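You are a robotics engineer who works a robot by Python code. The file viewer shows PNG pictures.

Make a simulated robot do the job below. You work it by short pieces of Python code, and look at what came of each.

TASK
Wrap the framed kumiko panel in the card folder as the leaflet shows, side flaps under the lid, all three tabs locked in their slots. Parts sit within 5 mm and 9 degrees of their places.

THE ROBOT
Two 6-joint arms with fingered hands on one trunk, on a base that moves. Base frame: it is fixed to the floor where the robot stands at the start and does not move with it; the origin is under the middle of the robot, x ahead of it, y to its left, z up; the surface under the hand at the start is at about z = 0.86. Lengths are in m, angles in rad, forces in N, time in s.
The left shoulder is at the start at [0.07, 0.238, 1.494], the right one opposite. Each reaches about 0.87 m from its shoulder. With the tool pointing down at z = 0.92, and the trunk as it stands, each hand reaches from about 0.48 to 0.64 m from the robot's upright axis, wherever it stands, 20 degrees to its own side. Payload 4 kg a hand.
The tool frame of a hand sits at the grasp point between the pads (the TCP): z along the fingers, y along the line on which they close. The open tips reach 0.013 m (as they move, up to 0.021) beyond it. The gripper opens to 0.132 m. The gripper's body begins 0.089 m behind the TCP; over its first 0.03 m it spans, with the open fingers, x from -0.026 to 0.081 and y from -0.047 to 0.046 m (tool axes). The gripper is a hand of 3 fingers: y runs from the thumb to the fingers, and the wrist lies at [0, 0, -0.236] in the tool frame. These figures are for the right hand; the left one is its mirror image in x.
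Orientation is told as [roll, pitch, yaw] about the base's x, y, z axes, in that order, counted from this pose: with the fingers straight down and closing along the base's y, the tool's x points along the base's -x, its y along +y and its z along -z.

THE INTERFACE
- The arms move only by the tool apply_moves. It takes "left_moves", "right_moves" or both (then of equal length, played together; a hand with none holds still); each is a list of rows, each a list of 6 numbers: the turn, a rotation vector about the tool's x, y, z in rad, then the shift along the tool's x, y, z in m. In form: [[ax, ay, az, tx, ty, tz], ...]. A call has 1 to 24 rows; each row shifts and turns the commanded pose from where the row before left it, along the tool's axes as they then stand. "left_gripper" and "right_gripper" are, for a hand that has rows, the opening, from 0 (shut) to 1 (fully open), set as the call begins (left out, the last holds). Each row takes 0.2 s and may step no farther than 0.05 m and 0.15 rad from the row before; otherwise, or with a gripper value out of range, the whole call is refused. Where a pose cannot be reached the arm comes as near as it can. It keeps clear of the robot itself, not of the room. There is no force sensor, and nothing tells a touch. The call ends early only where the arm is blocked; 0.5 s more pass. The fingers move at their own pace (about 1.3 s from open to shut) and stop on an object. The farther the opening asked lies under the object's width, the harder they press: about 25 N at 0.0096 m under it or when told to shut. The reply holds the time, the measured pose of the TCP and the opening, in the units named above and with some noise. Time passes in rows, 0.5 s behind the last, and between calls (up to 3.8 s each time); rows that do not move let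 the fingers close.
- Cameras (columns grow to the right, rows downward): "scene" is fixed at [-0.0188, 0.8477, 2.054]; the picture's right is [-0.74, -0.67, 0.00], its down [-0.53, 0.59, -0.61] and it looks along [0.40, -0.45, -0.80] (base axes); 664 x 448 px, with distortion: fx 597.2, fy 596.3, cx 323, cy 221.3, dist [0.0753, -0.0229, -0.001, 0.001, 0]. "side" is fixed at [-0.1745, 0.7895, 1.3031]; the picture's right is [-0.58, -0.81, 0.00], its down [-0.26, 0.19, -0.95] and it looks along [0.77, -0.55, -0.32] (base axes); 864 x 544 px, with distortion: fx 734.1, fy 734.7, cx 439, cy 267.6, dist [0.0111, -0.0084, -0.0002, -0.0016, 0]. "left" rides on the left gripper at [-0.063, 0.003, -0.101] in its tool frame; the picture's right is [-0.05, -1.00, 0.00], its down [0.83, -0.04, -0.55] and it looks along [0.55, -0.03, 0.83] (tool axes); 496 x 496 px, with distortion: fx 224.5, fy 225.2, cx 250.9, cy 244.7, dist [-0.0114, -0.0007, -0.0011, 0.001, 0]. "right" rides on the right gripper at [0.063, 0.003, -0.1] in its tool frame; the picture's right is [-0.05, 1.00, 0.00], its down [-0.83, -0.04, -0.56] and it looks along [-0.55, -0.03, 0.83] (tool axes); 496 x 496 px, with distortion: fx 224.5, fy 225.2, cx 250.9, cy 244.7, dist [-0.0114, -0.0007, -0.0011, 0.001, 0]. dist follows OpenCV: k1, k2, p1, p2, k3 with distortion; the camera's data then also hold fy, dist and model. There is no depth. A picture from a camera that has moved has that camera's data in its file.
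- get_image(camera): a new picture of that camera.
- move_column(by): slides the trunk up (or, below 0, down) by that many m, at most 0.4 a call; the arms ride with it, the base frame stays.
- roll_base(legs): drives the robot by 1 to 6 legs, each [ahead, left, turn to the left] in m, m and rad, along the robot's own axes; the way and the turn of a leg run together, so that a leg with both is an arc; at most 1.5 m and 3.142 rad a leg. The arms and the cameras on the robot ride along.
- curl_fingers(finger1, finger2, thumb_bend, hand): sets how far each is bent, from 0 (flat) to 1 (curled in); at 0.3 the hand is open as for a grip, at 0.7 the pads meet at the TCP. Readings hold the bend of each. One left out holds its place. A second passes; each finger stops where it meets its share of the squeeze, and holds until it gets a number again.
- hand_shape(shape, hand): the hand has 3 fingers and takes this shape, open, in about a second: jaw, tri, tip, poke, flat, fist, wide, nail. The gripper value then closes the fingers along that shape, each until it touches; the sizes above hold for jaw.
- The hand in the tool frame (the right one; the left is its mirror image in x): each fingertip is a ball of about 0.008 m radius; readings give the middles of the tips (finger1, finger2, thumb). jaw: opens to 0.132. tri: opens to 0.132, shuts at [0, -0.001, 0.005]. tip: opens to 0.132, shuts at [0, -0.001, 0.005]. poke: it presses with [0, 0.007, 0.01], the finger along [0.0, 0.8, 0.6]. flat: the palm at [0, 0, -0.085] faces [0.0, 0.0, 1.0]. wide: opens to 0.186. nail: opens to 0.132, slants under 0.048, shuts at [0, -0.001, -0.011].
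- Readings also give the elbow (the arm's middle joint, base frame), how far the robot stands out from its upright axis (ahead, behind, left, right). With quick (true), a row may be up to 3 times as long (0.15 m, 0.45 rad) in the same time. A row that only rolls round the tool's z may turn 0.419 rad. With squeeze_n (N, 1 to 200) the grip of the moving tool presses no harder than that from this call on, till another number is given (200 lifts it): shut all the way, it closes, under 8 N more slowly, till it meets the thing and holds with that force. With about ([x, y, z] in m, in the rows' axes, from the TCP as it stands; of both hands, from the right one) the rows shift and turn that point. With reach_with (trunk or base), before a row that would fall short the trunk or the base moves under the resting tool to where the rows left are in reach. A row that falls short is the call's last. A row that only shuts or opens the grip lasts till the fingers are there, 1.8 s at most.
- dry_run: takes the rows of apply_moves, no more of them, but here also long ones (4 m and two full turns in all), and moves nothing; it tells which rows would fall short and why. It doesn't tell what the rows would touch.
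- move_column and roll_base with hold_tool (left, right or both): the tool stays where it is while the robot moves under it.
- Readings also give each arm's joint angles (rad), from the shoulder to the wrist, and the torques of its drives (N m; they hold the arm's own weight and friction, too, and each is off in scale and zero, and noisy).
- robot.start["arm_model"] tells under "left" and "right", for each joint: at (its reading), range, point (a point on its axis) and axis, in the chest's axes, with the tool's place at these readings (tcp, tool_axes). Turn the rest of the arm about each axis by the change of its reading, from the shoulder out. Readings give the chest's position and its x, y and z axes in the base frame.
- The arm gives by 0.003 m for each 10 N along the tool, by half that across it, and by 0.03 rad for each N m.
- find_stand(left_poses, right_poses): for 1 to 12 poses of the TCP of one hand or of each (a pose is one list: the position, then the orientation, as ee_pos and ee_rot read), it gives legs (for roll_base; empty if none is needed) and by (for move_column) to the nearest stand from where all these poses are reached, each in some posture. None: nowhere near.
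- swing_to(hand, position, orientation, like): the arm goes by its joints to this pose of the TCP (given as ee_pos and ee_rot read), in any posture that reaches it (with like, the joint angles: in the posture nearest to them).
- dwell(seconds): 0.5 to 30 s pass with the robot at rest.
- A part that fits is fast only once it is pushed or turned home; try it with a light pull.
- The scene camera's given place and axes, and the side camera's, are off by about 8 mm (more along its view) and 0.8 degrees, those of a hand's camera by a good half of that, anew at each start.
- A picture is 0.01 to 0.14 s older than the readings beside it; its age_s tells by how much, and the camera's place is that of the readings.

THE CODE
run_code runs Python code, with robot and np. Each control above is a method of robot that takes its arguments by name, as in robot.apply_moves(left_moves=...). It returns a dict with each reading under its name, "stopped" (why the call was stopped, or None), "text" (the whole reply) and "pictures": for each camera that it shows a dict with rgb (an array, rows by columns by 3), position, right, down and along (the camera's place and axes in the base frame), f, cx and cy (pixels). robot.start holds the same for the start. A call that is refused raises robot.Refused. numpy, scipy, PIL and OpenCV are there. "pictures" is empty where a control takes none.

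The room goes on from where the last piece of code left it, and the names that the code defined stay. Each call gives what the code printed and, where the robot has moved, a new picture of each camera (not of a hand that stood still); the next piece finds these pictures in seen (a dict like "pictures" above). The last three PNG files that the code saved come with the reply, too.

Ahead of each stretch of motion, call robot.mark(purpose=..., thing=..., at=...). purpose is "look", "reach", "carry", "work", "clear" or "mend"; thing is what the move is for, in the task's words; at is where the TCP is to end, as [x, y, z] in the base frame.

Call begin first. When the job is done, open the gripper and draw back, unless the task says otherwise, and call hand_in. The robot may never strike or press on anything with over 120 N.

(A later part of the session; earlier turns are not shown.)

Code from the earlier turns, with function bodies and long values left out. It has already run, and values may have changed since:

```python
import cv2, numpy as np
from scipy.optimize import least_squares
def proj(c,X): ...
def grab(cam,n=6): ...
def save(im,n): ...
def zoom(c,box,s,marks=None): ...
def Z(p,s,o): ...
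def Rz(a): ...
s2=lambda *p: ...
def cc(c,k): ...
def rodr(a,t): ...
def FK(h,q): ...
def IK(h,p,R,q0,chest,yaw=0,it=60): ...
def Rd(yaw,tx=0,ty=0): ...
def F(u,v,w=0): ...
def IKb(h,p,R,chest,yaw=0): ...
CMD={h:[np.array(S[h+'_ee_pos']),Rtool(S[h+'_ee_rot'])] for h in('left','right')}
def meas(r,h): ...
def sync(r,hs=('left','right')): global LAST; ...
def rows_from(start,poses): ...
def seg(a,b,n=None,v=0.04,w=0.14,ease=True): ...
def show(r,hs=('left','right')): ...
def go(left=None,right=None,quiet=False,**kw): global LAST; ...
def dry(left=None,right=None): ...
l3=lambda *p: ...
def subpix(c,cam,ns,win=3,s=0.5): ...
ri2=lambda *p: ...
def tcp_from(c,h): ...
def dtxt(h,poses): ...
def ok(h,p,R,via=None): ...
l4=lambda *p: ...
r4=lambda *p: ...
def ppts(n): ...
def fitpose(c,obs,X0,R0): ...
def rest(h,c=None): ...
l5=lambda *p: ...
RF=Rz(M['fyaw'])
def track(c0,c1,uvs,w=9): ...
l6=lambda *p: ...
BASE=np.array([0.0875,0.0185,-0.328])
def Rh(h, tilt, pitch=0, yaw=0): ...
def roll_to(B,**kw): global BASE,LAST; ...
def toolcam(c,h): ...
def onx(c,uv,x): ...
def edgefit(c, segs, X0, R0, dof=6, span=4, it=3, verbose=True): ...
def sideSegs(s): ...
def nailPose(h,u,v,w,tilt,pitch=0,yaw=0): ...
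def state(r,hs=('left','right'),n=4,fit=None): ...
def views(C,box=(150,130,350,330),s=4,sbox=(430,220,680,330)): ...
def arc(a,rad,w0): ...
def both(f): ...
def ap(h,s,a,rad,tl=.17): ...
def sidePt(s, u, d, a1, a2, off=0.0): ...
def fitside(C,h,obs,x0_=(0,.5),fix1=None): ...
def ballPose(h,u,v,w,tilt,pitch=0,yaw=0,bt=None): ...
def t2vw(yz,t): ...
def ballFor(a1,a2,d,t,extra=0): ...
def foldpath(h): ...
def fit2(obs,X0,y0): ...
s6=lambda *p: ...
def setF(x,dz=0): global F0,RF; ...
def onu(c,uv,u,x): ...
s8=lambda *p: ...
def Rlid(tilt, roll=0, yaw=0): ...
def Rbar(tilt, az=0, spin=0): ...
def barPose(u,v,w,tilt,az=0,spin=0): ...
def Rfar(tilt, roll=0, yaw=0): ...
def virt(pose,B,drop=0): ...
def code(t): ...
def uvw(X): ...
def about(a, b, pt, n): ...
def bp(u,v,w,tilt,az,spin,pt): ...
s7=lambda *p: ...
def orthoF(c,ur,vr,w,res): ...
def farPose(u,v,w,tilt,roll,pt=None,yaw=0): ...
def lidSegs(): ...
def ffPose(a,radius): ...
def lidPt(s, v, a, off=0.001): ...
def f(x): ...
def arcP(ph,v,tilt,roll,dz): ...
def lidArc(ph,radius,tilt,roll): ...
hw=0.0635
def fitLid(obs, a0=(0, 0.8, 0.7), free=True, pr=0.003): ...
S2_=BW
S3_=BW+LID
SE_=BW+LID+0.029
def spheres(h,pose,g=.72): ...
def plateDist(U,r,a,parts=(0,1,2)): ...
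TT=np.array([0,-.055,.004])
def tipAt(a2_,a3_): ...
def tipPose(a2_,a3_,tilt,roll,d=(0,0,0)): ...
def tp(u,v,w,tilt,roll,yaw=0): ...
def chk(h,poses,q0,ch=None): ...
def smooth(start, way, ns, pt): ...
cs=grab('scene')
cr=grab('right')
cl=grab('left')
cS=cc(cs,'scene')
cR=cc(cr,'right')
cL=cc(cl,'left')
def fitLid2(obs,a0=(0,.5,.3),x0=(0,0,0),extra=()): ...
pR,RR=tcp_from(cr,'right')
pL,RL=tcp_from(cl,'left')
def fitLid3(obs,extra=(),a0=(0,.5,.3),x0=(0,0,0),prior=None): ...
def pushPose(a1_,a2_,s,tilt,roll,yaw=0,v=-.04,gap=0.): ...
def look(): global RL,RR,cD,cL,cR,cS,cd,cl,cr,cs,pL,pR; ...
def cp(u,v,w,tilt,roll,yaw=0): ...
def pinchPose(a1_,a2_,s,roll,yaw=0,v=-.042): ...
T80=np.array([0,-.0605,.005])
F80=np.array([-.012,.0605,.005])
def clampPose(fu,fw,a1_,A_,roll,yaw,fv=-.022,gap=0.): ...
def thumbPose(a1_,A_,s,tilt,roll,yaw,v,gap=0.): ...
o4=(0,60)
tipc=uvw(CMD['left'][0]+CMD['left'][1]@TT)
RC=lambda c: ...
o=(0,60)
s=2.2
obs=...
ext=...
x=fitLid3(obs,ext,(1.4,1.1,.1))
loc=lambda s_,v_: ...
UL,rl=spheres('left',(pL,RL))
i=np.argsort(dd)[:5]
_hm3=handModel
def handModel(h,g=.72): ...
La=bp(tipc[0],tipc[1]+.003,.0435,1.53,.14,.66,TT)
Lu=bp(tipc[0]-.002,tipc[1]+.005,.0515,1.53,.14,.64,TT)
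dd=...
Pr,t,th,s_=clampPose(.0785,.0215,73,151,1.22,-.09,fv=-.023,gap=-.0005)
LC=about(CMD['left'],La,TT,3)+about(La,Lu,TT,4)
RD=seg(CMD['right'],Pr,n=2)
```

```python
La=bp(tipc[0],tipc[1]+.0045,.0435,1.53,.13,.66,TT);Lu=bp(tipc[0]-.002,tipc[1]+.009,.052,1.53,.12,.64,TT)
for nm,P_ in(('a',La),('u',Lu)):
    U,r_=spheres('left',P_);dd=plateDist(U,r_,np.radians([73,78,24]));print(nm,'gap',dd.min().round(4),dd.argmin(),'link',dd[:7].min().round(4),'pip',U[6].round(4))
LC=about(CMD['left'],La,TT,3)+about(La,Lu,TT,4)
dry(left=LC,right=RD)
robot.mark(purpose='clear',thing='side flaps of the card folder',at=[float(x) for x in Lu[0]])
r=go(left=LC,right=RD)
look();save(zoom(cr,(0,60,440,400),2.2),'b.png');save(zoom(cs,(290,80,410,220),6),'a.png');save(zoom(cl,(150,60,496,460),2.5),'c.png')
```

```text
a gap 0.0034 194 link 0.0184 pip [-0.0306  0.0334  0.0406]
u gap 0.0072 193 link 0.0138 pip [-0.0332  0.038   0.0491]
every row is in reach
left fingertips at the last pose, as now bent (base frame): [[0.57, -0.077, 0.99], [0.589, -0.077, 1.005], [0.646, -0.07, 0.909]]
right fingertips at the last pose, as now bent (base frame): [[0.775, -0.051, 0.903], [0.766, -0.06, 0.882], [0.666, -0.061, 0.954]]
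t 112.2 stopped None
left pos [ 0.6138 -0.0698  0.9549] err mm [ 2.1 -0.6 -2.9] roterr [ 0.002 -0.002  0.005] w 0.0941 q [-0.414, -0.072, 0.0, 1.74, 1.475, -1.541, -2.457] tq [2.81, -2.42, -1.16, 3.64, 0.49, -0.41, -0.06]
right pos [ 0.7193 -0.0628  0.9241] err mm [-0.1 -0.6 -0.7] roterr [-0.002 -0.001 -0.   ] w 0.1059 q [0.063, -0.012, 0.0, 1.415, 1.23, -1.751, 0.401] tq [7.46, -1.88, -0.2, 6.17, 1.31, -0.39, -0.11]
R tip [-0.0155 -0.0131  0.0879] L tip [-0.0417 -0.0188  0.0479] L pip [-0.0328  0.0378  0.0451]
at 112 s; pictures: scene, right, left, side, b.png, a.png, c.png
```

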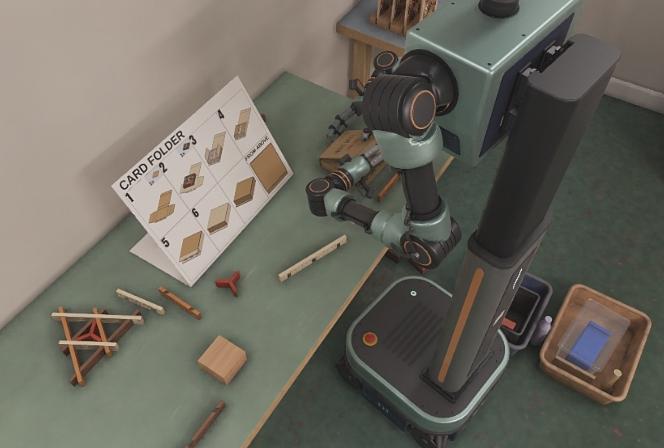

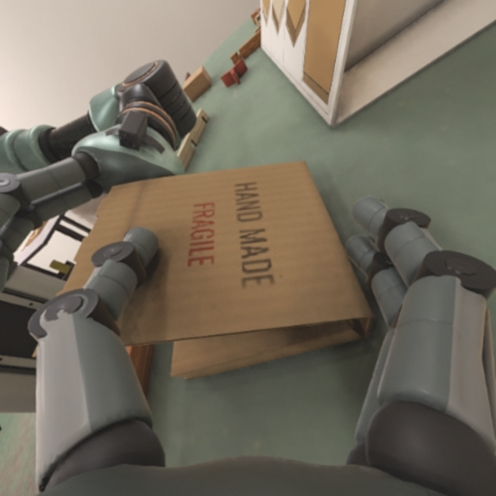

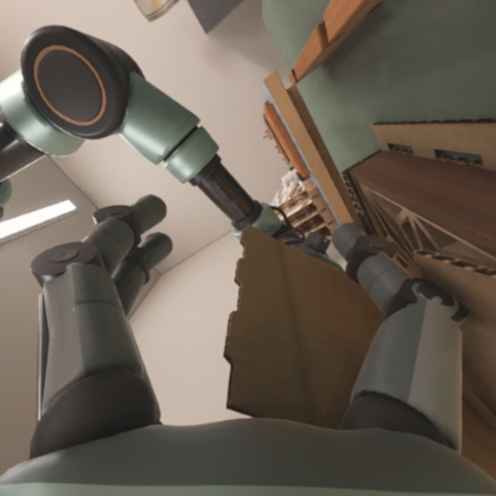

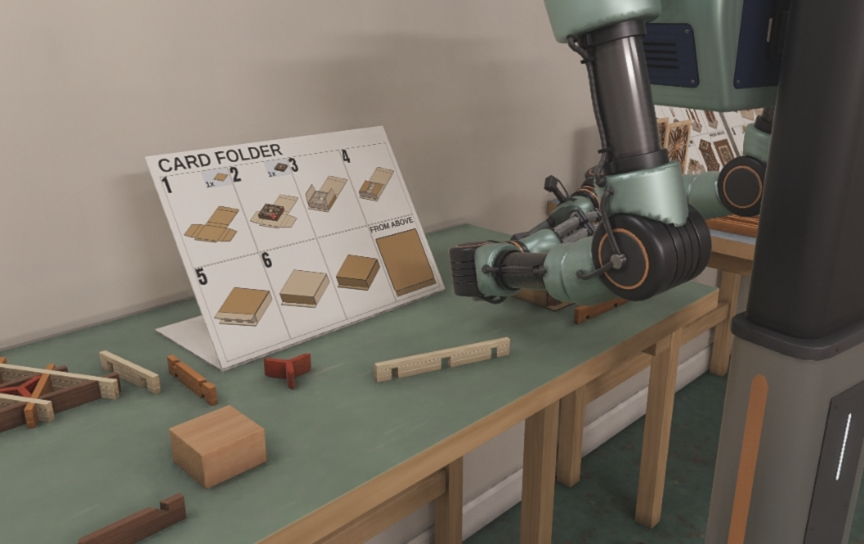

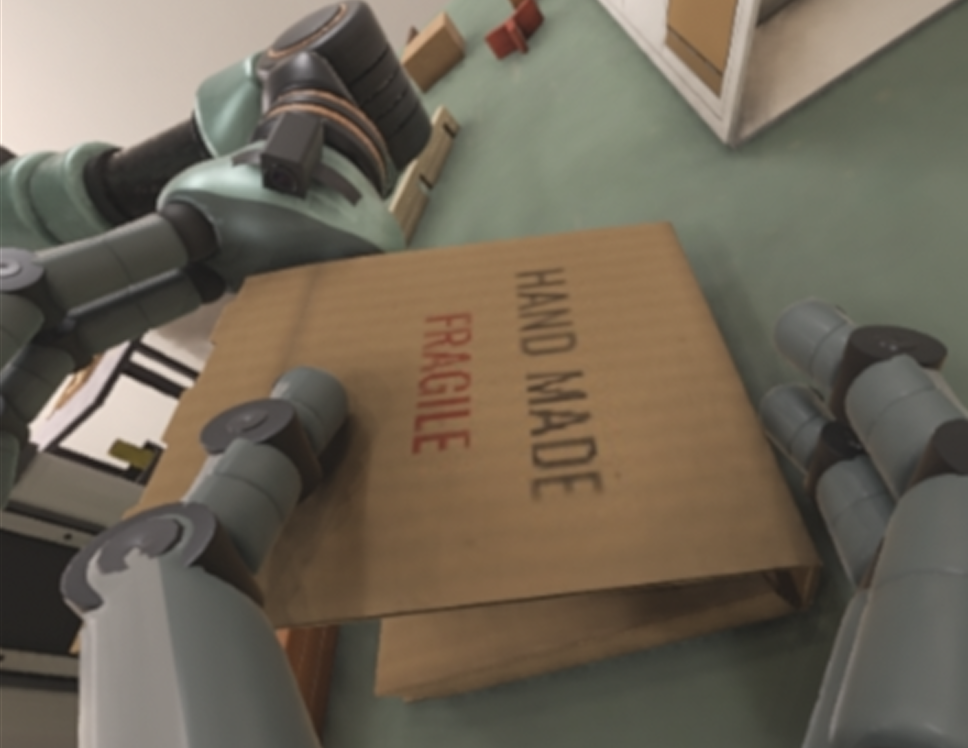

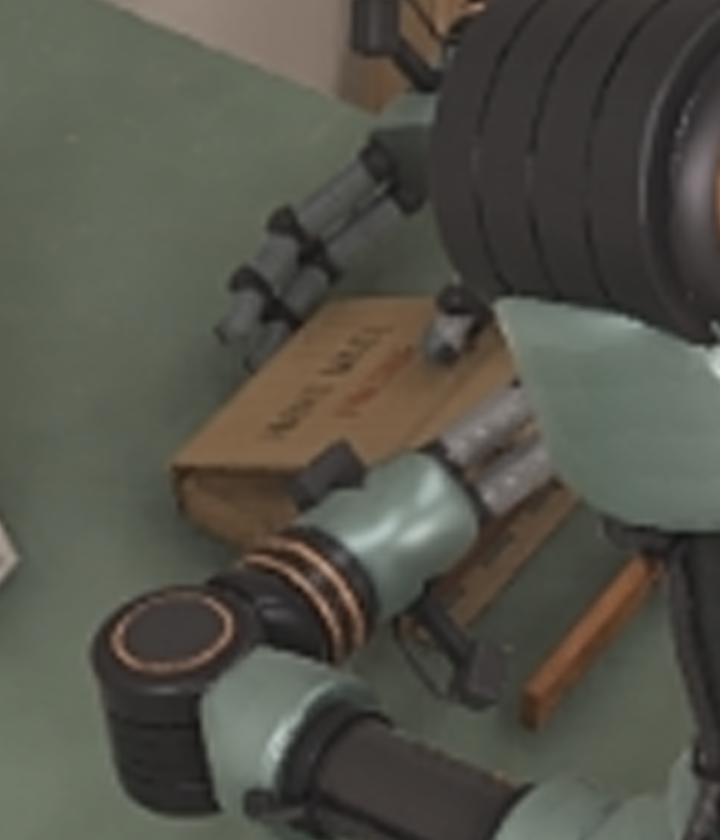

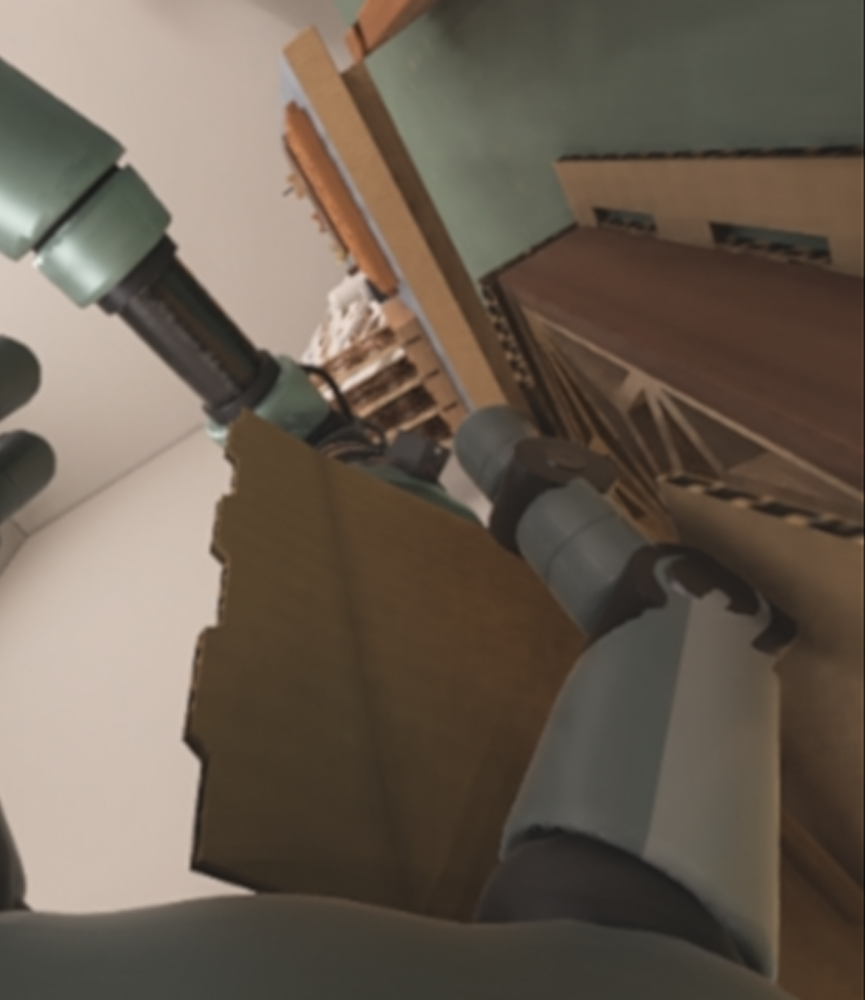

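```python
Lv=(CMD['left'][0]+RF@np.array([-.004,.002,.007]),CMD['left'][1])
robot.mark(purpose='clear',thing='side flaps of the card folder',at=[float(Lv[0][0]-.095),float(Lv[0][1]),float(Lv[0][2])])
r=go(left=seg(CMD['left'],Lv,n=2))
r=roll_to(BASE+np.array([-.095,0,0]),hold_tool='right');print(r['text'])
look();rest('left',cl);rest('right',cr)
save(zoom(cr,(0,60,440,400),2.2),'b.png');save(zoom(cs,(290,80,420,230),6),'a.png');save(zoom(cl,(150,100,496,496),2.5),'c.png')
```

```text
t 113.3 stopped None
left pos [ 0.6097 -0.0687  0.9607] err mm [ 2.2 -1.  -4.1] roterr [ 0.003 -0.002  0.005] w 0.0951 q [-0.433, -0.068, 0.0, 1.775, 1.477, -1.545, -2.44] tq [2.57, -2.36, -1.02, 3.79, 0.64, -0.51, -0.19]
None [ 0.2456 -0.0454  0.004 ] [0.5168, -0.0682, 0.9609] [0.7222, -0.0642, 0.9245]
time: 116.0
left_ee_pos: [0.5168, -0.0682, 0.9609]
left_ee_rot: [1.527, 0.642, -3.132]
left_width: 0.0953
left_shape: nail
left_bend: [0.41, 0.41, 0.41]
left_fingertips: [[-0.0119, 0.0549, 0.0047], [0.0113, 0.0552, 0.0047], [0.0004, -0.0571, 0.0036]]
left_joint angles: [-0.433, -0.068, 0.0, 1.777, 1.478, -1.545, -2.442]
left_joint torques: [1.5, -2.59, -0.92, 4.24, 0.58, -0.5, -0.17]
left_elbow: [0.2073, 0.1652, 1.0718]
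right_ee_pos: [0.7222, -0.0642, 0.9245]
right_ee_rot: [-1.036, 0.945, -2.475]
right_width: 0.1059
right_shape: jaw
right_bend: [0.38, 0.38, 0.38]
right_fingertips: [[0.0123, 0.06, 0.0049], [-0.0118, 0.0605, 0.0057], [-0.0006, -0.062, 0.0047]]
right_joint angles: [0.403, -0.009, 0.0, 0.962, 1.218, -1.71, 0.293]
right_joint torques: [10.53, -1.87, -0.35, 5.64, 1.21, -0.41, -0.19]
right_elbow: [0.467, -0.2852, 1.0883]
trunk travel left (down, up): [-0.818, 0.122]
robot x, y, heading: [0.2456, -0.0454, 0.004]
stands out: [0.578, 0.267, 0.296, 0.293]
chest position: [0.2457, -0.0513, 1.3729]
chest axes: [[1.0, 0.0016, -0.002], [-0.0016, 1.0, 0.0001], [0.002, -0.0001, 1.0]]
R tip [-0.0107 -0.0124  0.0889] L tip [-0.1356 -0.0046  0.0543] L pip [-0.1269  0.052   0.0515]
at 116 s; pictures: scene, right, left, side, b.png, a.png, c.png
```

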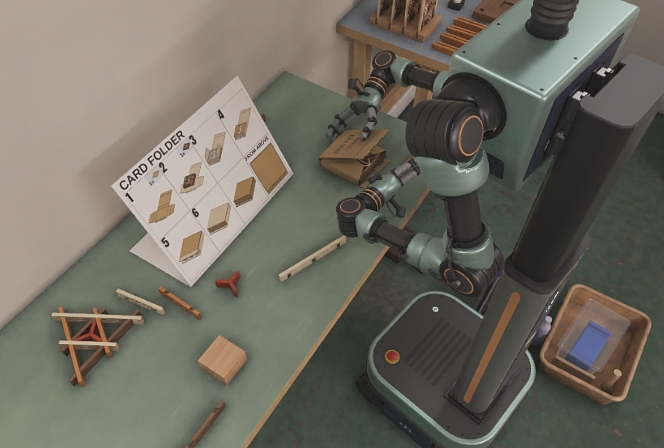

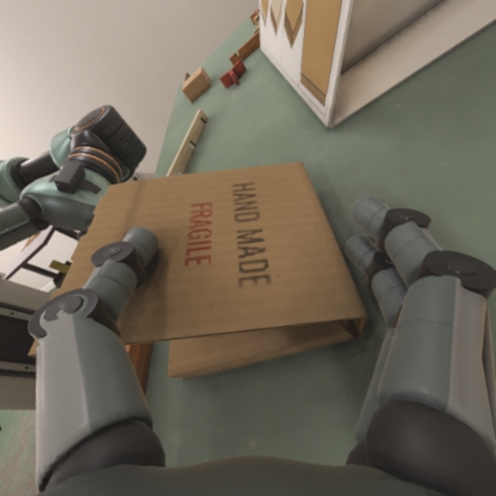

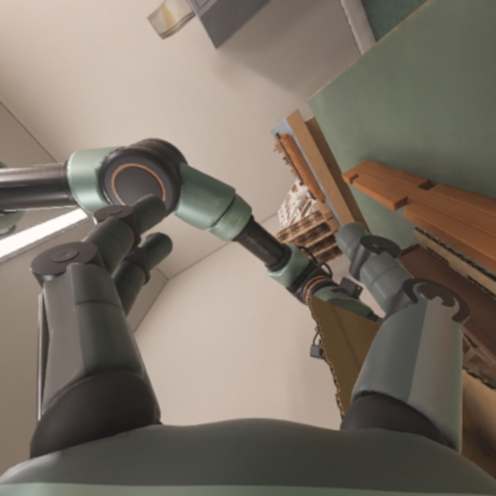

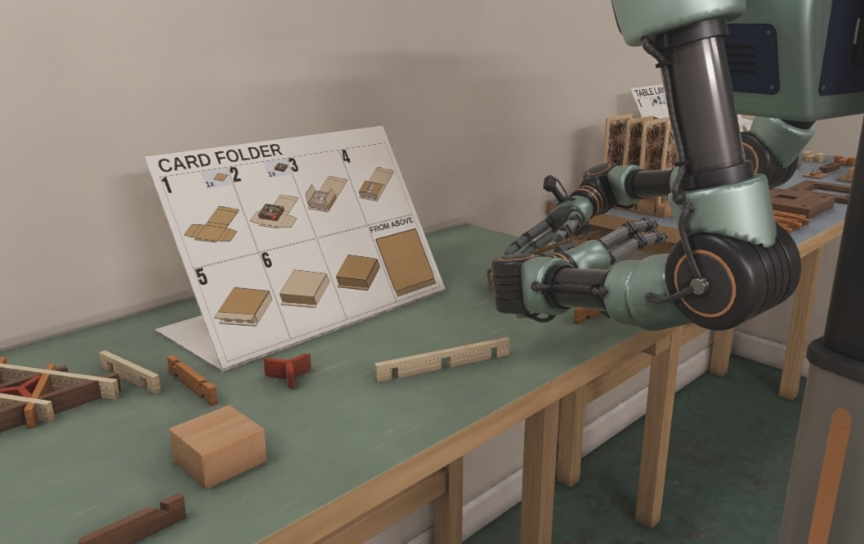

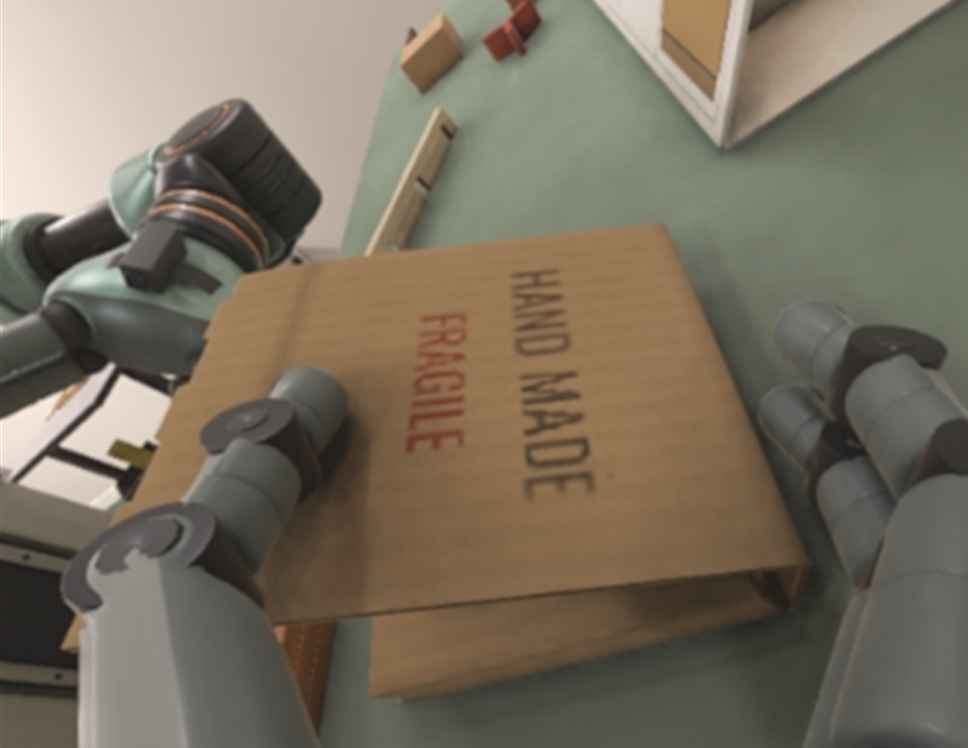

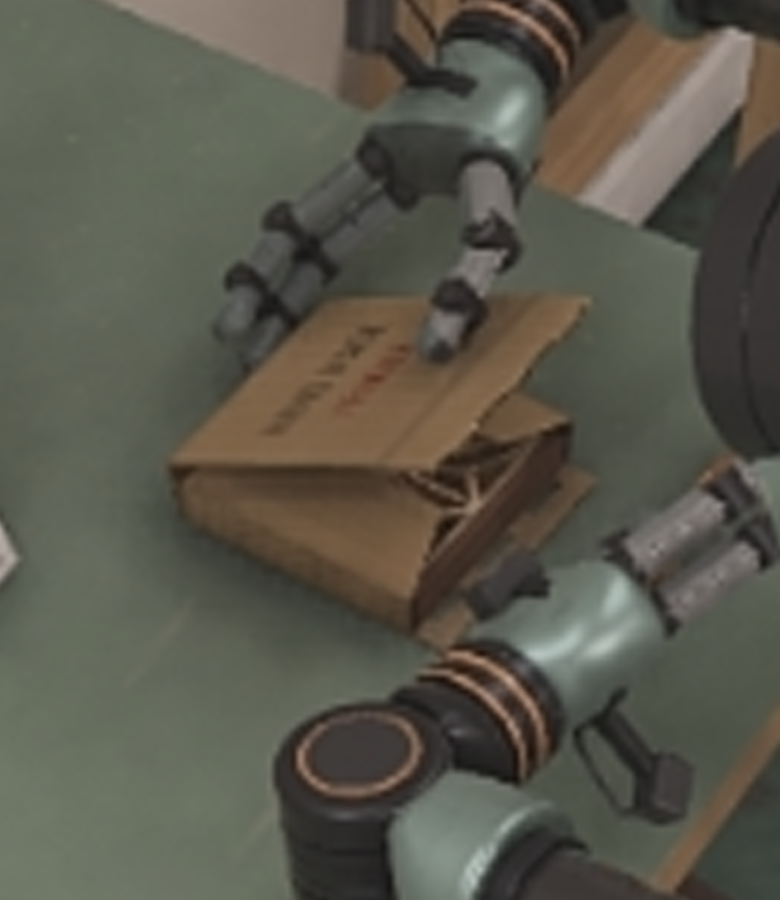

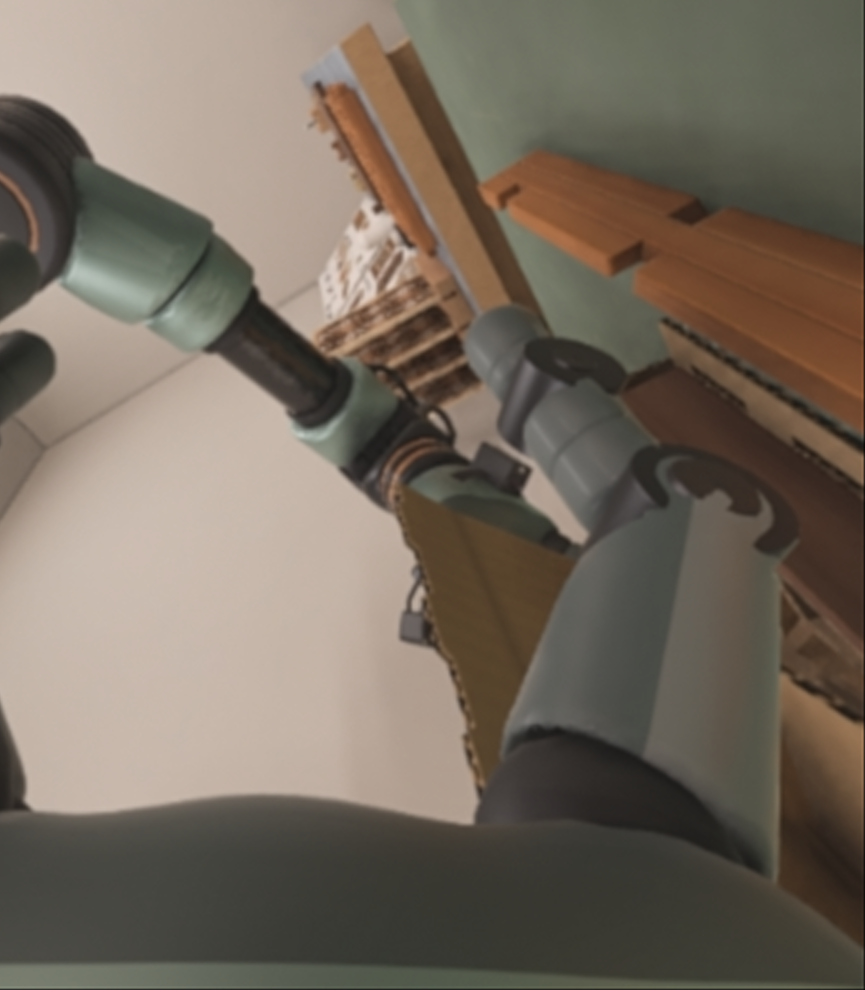

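```python
o=(0,60);s=2.2;o5=(150,100);o6=(290,80)
obsR=[(cR,S2_,-hw,-.001,Z((809,564),s,o)),(cR,S2_,hw,-.001,Z((664,224),s,o)),(cR,S3_,hw,-.001,Z((315,263),s,o)),(cR,SE_,hw,-.001,Z((241,276),s,o)),(cR,SE_,-hw,-.001,Z((62,648),s,o)),(cR,0,-hw,-.001,Z((786,608),s,o))]
obsL=[(cL,S3_,-hw,.001,Z((456,513),2.5,o5)),(cL,SE_,-hw,.001,Z((402,487),2.5,o5))]
obsS=[(cS,S2_,hw,-.001,Z((169,463),6,o6)),(cS,S2_,-hw,-.001,Z((333,298),6,o6)),(cS,SE_,-hw,-.001,Z((590,299),6,o6))]
extR=[(cR,(-.077,-.0635,.001),Z((400,702),s,o))];extL=[(cL,(-.077,-.0635,.002),Z((660,322),2.5,o5))];extS=[(cS,(-.077,-.0635,.002),Z((597,481),6,o6)),(cS,(-.0617,.0635,.002),Z((415,634),6,o6))]
x=fitLid3(obsR,extR,(1.3,1.3,.1));x=fitLid3(obsR+obsL,extR+extL,(1.3,1.3,.1));x=fitLid3(obsR+obsL+obsS,extR+extL+extS,(1.3,1.3,.1))
fitLid3(obsS,extS,(1.3,1.3,.1),prior=lambda y:[(y[6]+.001)/.0005,(y[2]-x[2])/.02])
print('thumb',uvw(pR+RR@T80),'f2',uvw(pR+RR@F80))
```

```text
ang [69.8 80.3  4.4] du,dv,dz mm [-0.8  0.9 -3.3] yaw -0.3 res [-0.3 -0.1  0.6  0.7  0.4 -0.2 -0.   0.2 -0.1  0.2  0.4 -0.5 -0.8 -0. ]
ang [69.9 80.   5.4] du,dv,dz mm [-0.1  1.  -2.8] yaw -0.4 res [ 0.6 -0.9  0.9 -0.3  0.2 -1.4  0.  -0.4 -0.4 -0.4  1.2 -1.1 -0.1 -1.6 -1.1 -3.1 -0.8 -0.4  0.2 -3. ]
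ang [70.1 79.9  5.5] du,dv,dz mm [-0.   0.9 -2.6] yaw -0.4 res [ 0.5 -0.7  0.9 -0.4  0.2 -1.4  0.  -0.3 -0.4 -0.3  1.4 -0.9 -0.2 -1.7 -1.2 -3.3 -1.1 -0.1 -1.6  0.6 -0.1 -0.  -0.8 -0.5  0.1 -2.9  0.1  0.4  0.   0.9]
ang [75.8 74.1  5.5] du,dv,dz mm [ 0.3  0.9 -1. ] yaw -0.7 res [-0.3 -0.5 -0.6  0.2  0.9 -0.4  0.1  0.  -0.2  0.5 -0.   0. ]
thumb [-0.0155 -0.011   0.0914] f2 [ 0.0823 -0.0241  0.0203]
at 116 s; pictures: none, as the robot has not moved
```

```python
OFF=np.array([-.0003,.001,-.0022])
RE=[]
for fu,a1_,A_ in((.0805,71,152),(.0785,75,157),(.0765,79,163),(.0745,84,169),(.073,88,174),(.072,90,177)):
    P_,t,th,s_=clampPose(fu,.0205,a1_,A_,1.22,-.07,fv=-.023,gap=-.0005);RE.append(P_);print(round(t,3),th.round(4),round(s_,4))
Lf=bp(-.122,-.012,.056,1.4,-.07,.27,TT)
LE=about(CMD['left'],Lf,TT,6)
U,r_=spheres('left',Lf);print([round(plateDist(U,r_,np.radians([a,b,5])).min(),4) for a,b in((79,84),(84,85),(90,87))],(U[:,2]-r_).min())
t_=robot.dry_run(left_moves=rows_from(CMD['left'],LE),right_moves=rows_from(CMD['right'],RE))['text'];print(t_)
if t_.startswith('every'):
    robot.mark(purpose='work',thing='lid of the card folder',at=[float(x) for x in RE[-1][0]])
    r=go(left=LE,right=RE);look()
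    save(zoom(cr,(0,100,440,400),2.2),'b.png');save(zoom(cs,(300,90,410,210),7),'a.png');save(zoom(cl,(200,100,496,496),2.5),'c.png')
```

```text
0.505 [-0.0194 -0.0119  0.0889] 0.1102
0.43 [-0.0262 -0.0115  0.0812] 0.11
0.338 [-0.0334 -0.0112  0.0712] 0.1102
0.244 [-0.0396 -0.0109  0.0606] 0.1099
0.164 [-0.044  -0.0107  0.0514] 0.1098
0.116 [-0.0463 -0.0106  0.0458] 0.1101
[np.float64(0.0316), np.float64(0.0222), np.float64(0.0229)] 0.04750000000000005
left hand would fall short: row 6 (row 6: the arm would meet the robot's body; short by 0.004 m and 0.052 rad; the last pose is in reach with the trunk moved by 0.05 m; with reach_with the robot looks for a place from which the rows are in reach)
left fingertips at the last pose, as now bent (base frame): [[0.527, -0.101, 1.02], [0.55, -0.097, 1.026], [0.564, -0.074, 0.917]]
right fingertips at the last pose, as now bent (base frame): [[0.758, -0.052, 0.906], [0.757, -0.061, 0.883], [0.636, -0.065, 0.909]]
at 116 s; pictures: scene, side
```

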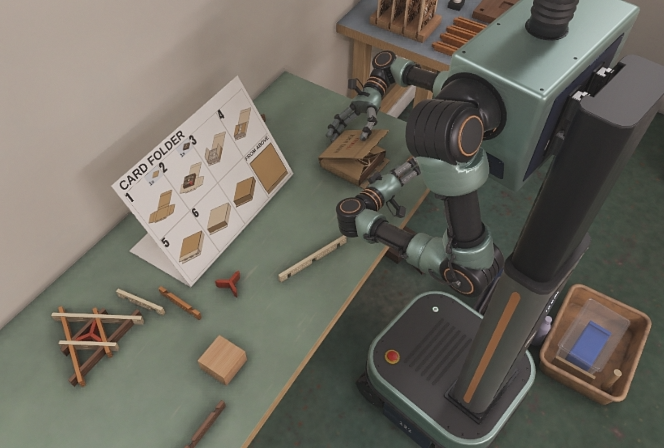

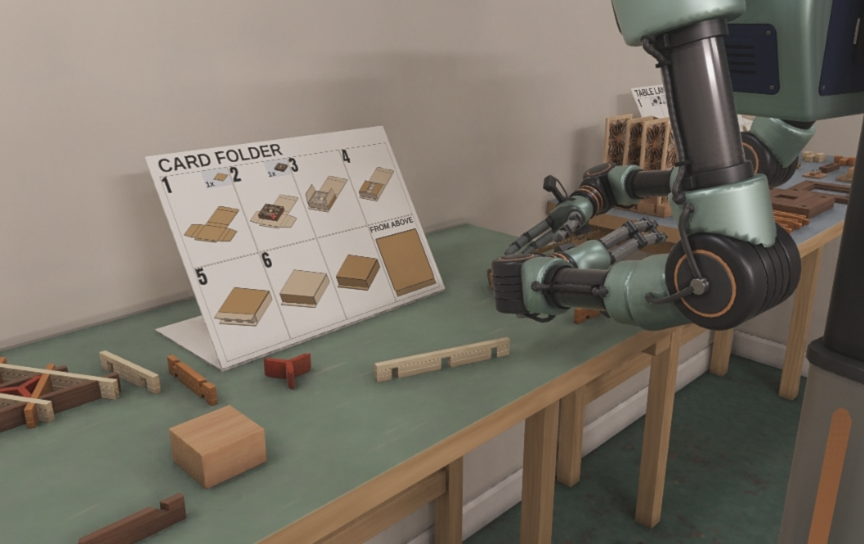

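```python
Lf=bp(-.118,-.008,.056,1.4,-.01,.27,TT)
LE=about(CMD['left'],Lf,TT,6)
t_=robot.dry_run(left_moves=rows_from(CMD['left'],LE),right_moves=rows_from(CMD['right'],RE))['text'];print(t_)
if t_.startswith('every'):
    robot.mark(purpose='work',thing='lid of the card folder',at=[float(x) for x in RE[-1][0]])
    r=go(left=LE,right=RE);look()
    save(zoom(cr,(0,100,440,400),2.2),'b.png');save(zoom(cs,(300,90,410,210),7),'a.png');save(zoom(cl,(200,100,496,496),2.5),'c.png')
```

```text
every row is in reach
left fingertips at the last pose, as now bent (base frame): [[0.529, -0.095, 1.02], [0.552, -0.092, 1.026], [0.567, -0.07, 0.917]]
right fingertips at the last pose, as now bent (base frame): [[0.758, -0.052, 0.906], [0.757, -0.061, 0.883], [0.636, -0.065, 0.909]]
t 117.8 stopped None
left pos [ 0.5545 -0.0788  0.9706] err mm [ 0.1 -1.6  0.1] roterr [ 0.001 -0.004 -0.004] w 0.0953 q [-0.457, -0.148, 0.0, 1.92, 1.286, -1.426, -1.941] tq [2.4, -3.13, -1.2, 4.01, 0.65, -0.34, -0.19]
right pos [ 0.6998 -0.0658  0.9033] err mm [-0.3 -1.1  1.3] roterr [ 0.002 -0.006  0.006] w 0.1059 q [0.223, -0.003, 0.0, 1.18, 1.208, -1.606, -0.075] tq [9.15, -1.46, -0.89, 6.06, 1.31, -0.33, -0.3]
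R tip [-0.0428 -0.0127  0.044 ] L tip [-0.118  -0.0076  0.0559] L pip [-0.1194  0.0496  0.0596]
at 118 s; pictures: scene, right, left, side, b.png, a.png, c.png
```

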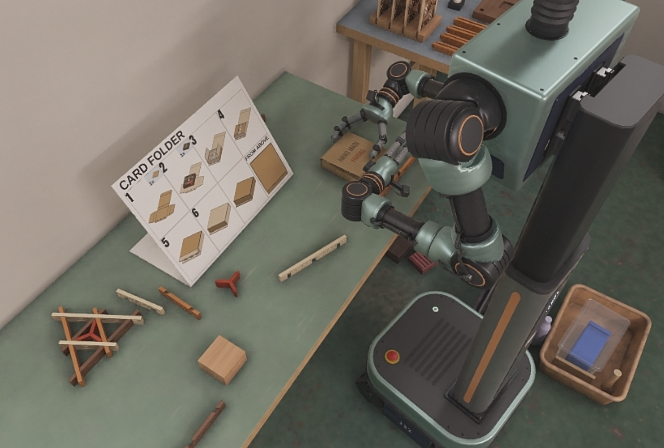

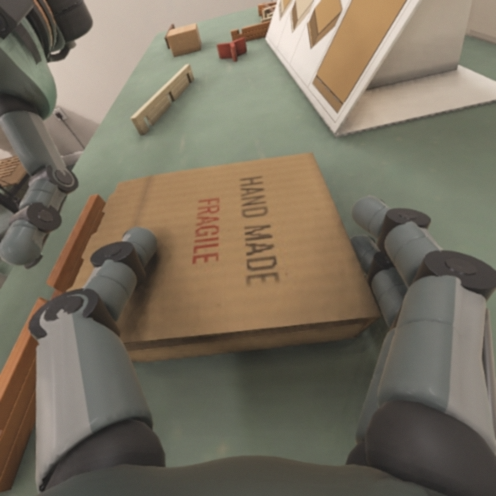

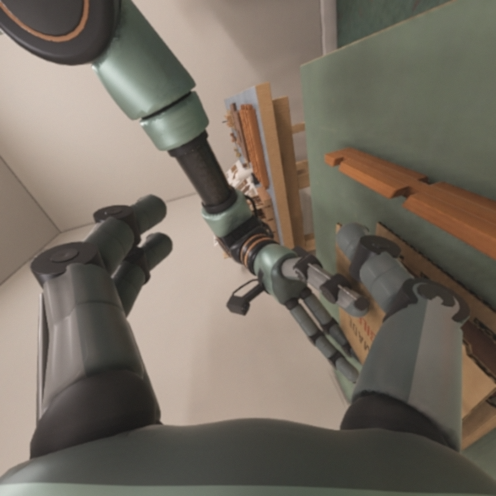

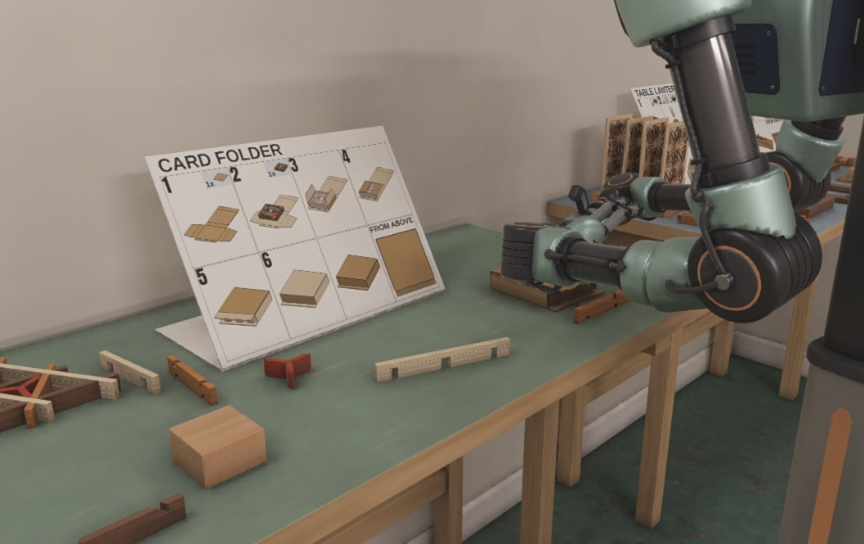

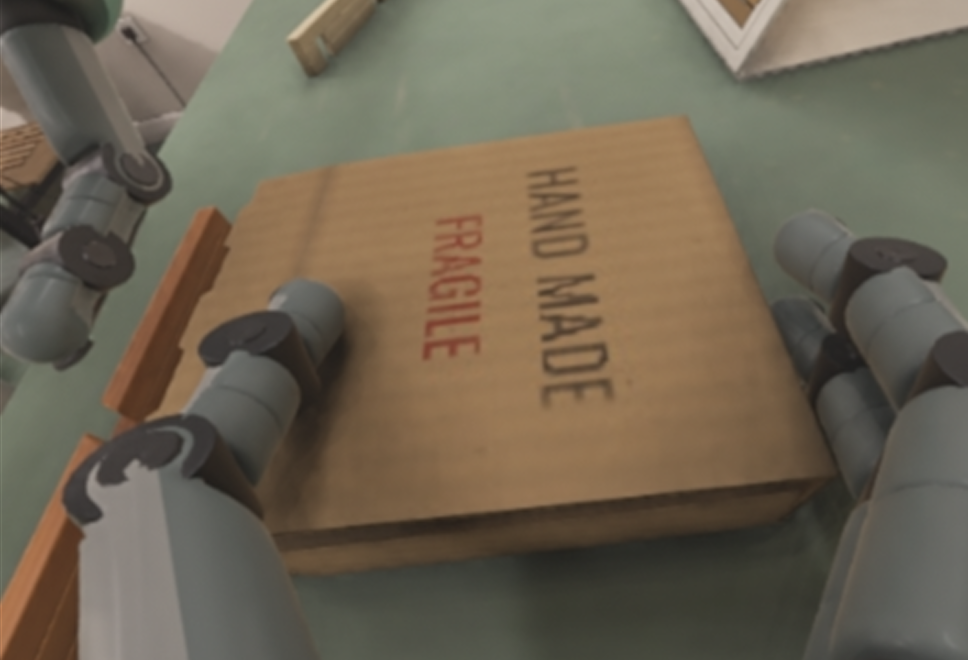

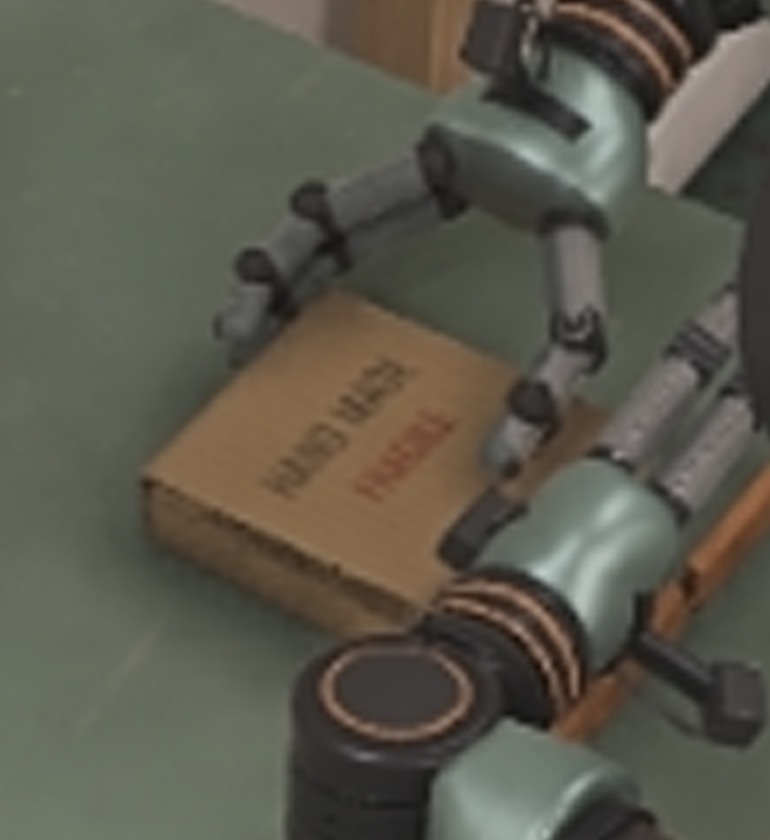

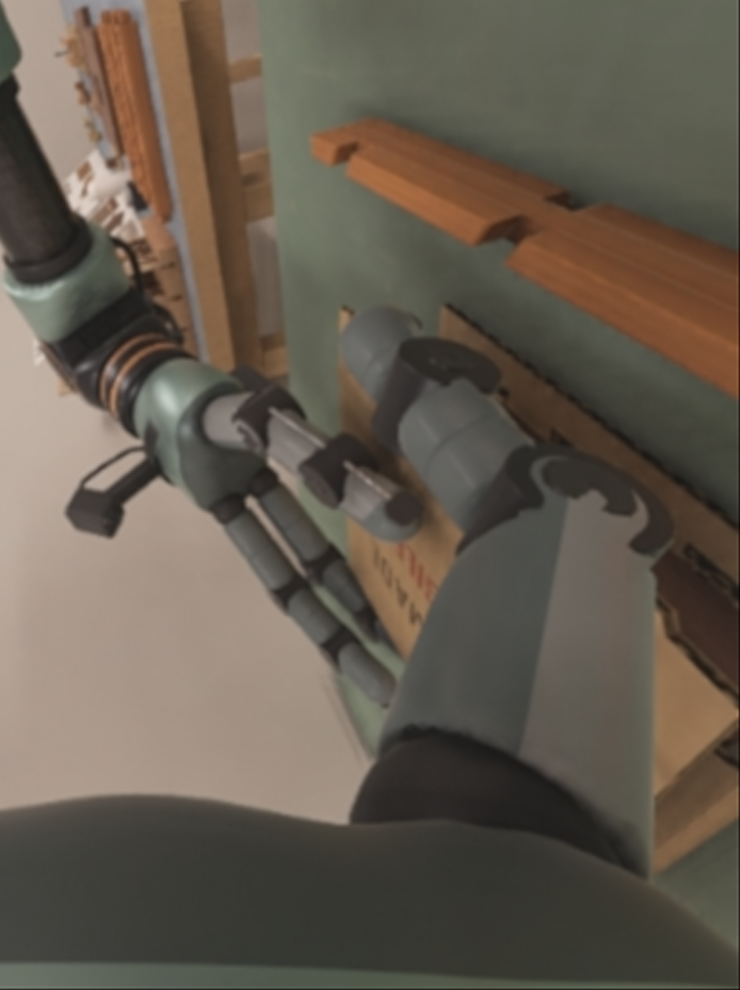

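```python
cd=grab('side',12);cD=cc(cd,'side')
def gam(im,g=.7): return (255*(im/255.)**g).astype(np.uint8)
save(gam(zoom(cd,(480,250,610,325),8)),'a.png');save(gam(zoom(cr,(300,290,400,360),9)),'b.png');save(gam(zoom(cl,(420,280,496,470),5)),'c.png')
```

```text
at 118 s; pictures: a.png, b.png, c.png
```

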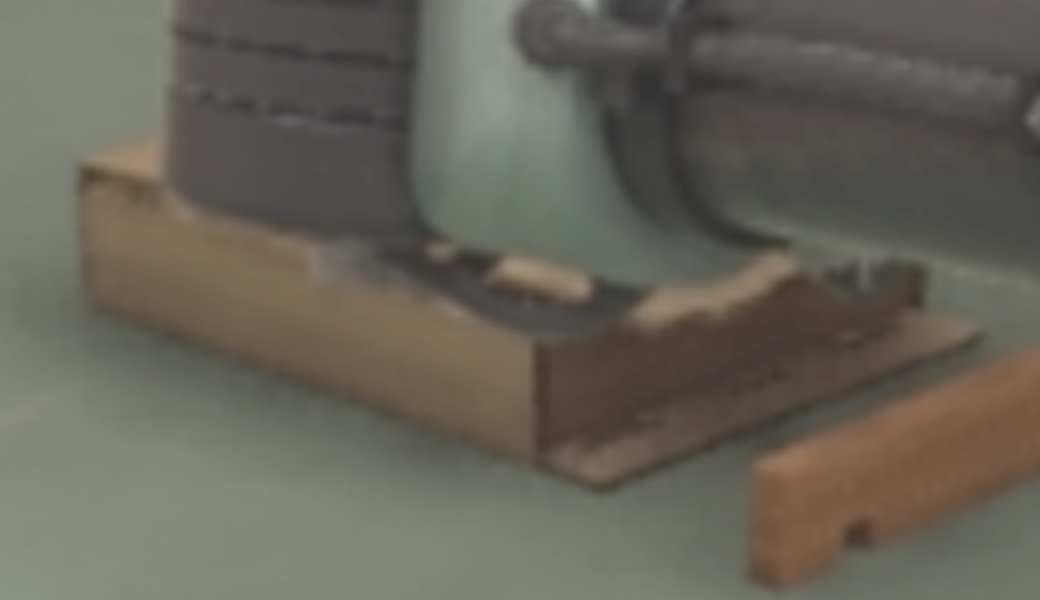

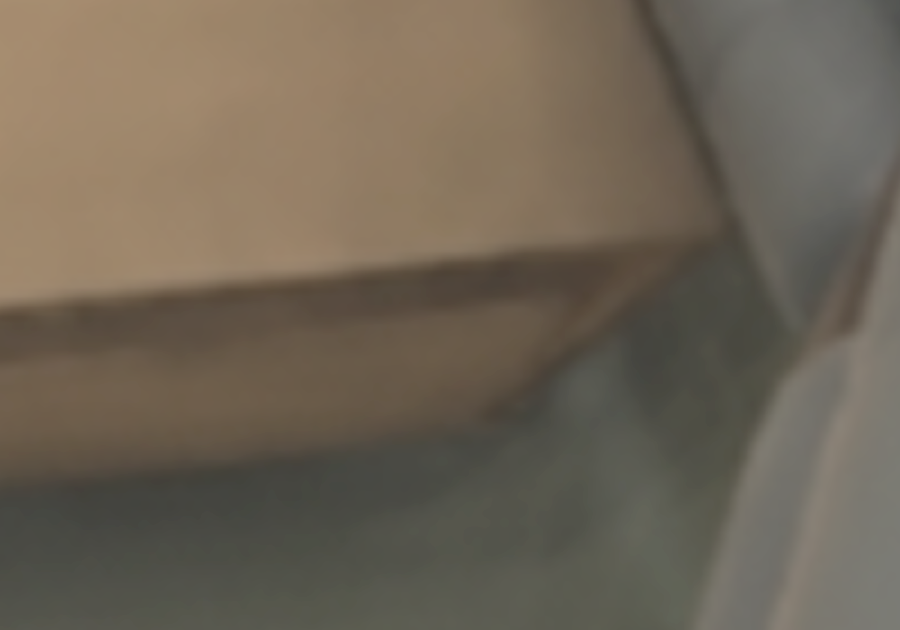

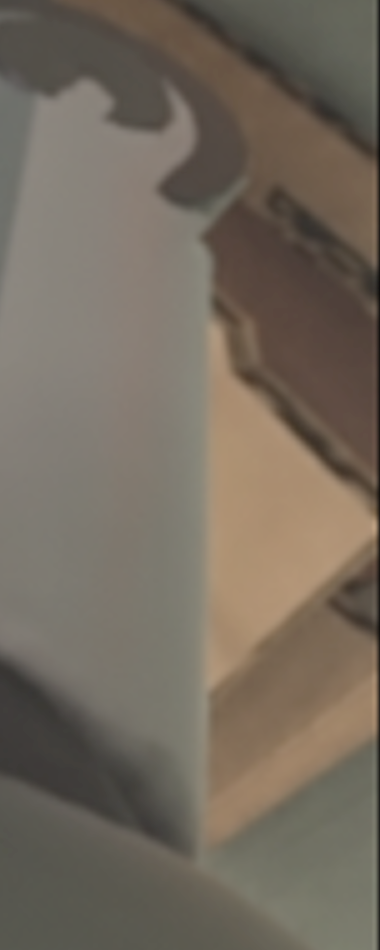

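```python
oD=(480,250);oR=(300,290);oL=(420,280)
obsR=[(cR,S2_,-hw,-.001,Z((730,238),9,oR)),(cR,S2_,hw,-.001,Z((687,115),2.2,(0,100))),(cR,S3_,hw,-.001,Z((333,166),2.2,(0,100))),(cR,SE_,hw,-.001,Z((259,183),2.2,(0,100))),(cR,0,-hw,-.001,Z((488,420),9,oR))]
obsL=[(cL,SE_,-hw,-.001,Z((340,308),2.5,(200,100)))]
obsS=[(cS,S2_,hw,-.001,Z((140,476),7,(300,90))),(cS,S2_,-hw,-.001,Z((337,291),7,(300,90))),(cD,S2_,hw,-.001,Z((78,163),8,oD)),(cD,0,hw,-.001,Z((90,305),8,oD))]
extL=[(cL,(-.077,-.0635,.002),Z((442,305),2.5,(200,100))),(cL,(-.0658,.028,.002),Z((277,187),5,oL))]
extS=[(cD,(-.077,.0635,.001),Z((602,487),8,oD)),(cD,(-.077,-.0635,.001),Z((985,334),8,oD)),(cD,(-.0617,.0635,.001),Z((537,462),8,oD))]
x=fitLid3(obsR,[],(1.5,1.5,.1),prior=lambda y:[(y[6]+.0025)/.0005])
x=fitLid3(obsR+obsL,extL,(1.5,1.5,.1))
xs=fitLid3(obsS,extS,(1.5,1.5,.1),prior=lambda y:[(y[6]+.001)/.0005,(y[2]-x[2])/.02])
def wallLean(c,u,sgn,uv,y):
    f=lambda p:proj(c,F(*(Rz(y[5])@np.array([u,sgn*(.0635+p[1]*np.sin(p[0])),.001+p[1]*np.cos(p[0])])+y[[3,4,6]])))-uv
    o_=least_squares(f,[0,.028]);return np.degrees(o_.x[0]).round(1),o_.x[1].round(4)
print('left wall',wallLean(cD,-.0617,1,Z((535,342),8,oD),xs),'right wall (side cam)',wallLean(cD,-.0617,-1,Z((922,265),8,oD),xs))
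print('thumb',uvw(pR+RR@T80),'f2',uvw(pR+RR@F80))
for nm,s_ in(('B2',S2_),('B3',S3_),('tab',SE_+.003)): print(nm,(Rz(x[5])@lidPt(s_,0,x[:3],0)+x[[3,4,6]]).round(4))
```

```text
ang [81.2 96.7  3.5] du,dv,dz mm [-4.1  0.1 -2.7] yaw -1.0 res [-0.  -0.   0.4 -0.6 -0.6  0.3  0.2 -0.1 -0.1  0.1 -0.3]
ang [83.9 94.2 -0.1] du,dv,dz mm [-2.3  0.9 -2.7] yaw -1.5 res [-0.8 -0.6  1.4 -1.1  0.9 -0.5  0.7 -2.9  2.1 -0.7  1.2 -2.6  0.9 -1.2 -0.3 -3.1]
ang [  86.1 1911.    -0.1] du,dv,dz mm [-2.6  1.  -0.9] yaw -0.8 res [ 0.4 -0.3 -0.7 -0.7  0.5 -0.3 -0.5 -0.  -0.3  0.3 -0.   0.4  0.4  0.7  0.2 -0. ]
left wall (np.float64(7.2), np.float64(0.028)) right wall (side cam) (np.float64(-11.9), np.float64(0.0131))
thumb [-0.0482 -0.0114  0.0443] f2 [ 0.0703 -0.0231  0.0196]
B2 [ 0.0646 -0.0009  0.0303]
B3 [-0.0628  0.0024  0.0344]
tab [-0.0948  0.0032  0.0355]
at 118 s; pictures: none, as the robot has not moved
```

```python
def ffp(ph,l,d,az,v=-.01,B3=(-.0635,.0315),tilt=1.43,spin=.18):
    p=np.radians(ph);return bp(B3[0]-l*np.cos(p)-d*np.sin(p),v,B3[1]-l*np.sin(p)+d*np.cos(p),tilt,az,spin,TT)
for azf in(-.06,-.09,-.12):
    LF=smooth(CMD['left'],[bp(-.090,-.009,.052,1.42,azf+.02,.21,TT),ffp(3,.024,.0105,azf)],[3,1],TT)+[ffp(20,.024,.0105,azf),ffp(40,.0235,.0102,azf),ffp(57,.022,.0095,azf),ffp(68,.0205,.0095,azf),ffp(73,.020,.0095,azf)]
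    print(azf,dtxt('left',LF+[ffp(88,.018,.0095,azf)]).split('\n')[0][:150])
for P_ in LF:
    U,r_=spheres('left',P_);UR,rr=spheres('right',(pR,RR),.8)
    print(U[20].round(4),U[6].round(4),'hands',(np.linalg.norm(U[:,None]-UR[None],axis=2)-r_[:,None]-rr[None]).min().round(3),'low',(U[21:,2]-r_[21:]).min().round(3))
```

```text
-0.06 every row is in reach
-0.09 every row is in reach
-0.12 every row is in reach
[-0.1048 -0.0081  0.0556] [-0.1082  0.049   0.0588] hands 0.04 low 0.072
[-0.0953 -0.0085  0.0543] [-0.1003  0.0485  0.0571] hands 0.031 low 0.07
[-0.09  -0.009  0.052] [-0.0963  0.0479  0.0546] hands 0.025 low 0.068
[-0.088  -0.01    0.0407] [-0.0952  0.0468  0.0428] hands 0.023 low 0.057
[-0.0896 -0.01    0.0332] [-0.0969  0.0468  0.0352] hands 0.026 low 0.049
[-0.0881 -0.01    0.0242] [-0.0953  0.0468  0.0262] hands 0.028 low 0.04
[-0.0834 -0.01    0.0182] [-0.0907  0.0468  0.0202] hands 0.027 low 0.034
[-0.08   -0.01    0.0161] [-0.0872  0.0468  0.0181] hands 0.026 low 0.032
[-0.0784 -0.01    0.0152] [-0.0857  0.0468  0.0172] hands 0.025 low 0.031
at 118 s; pictures: scene, side
```

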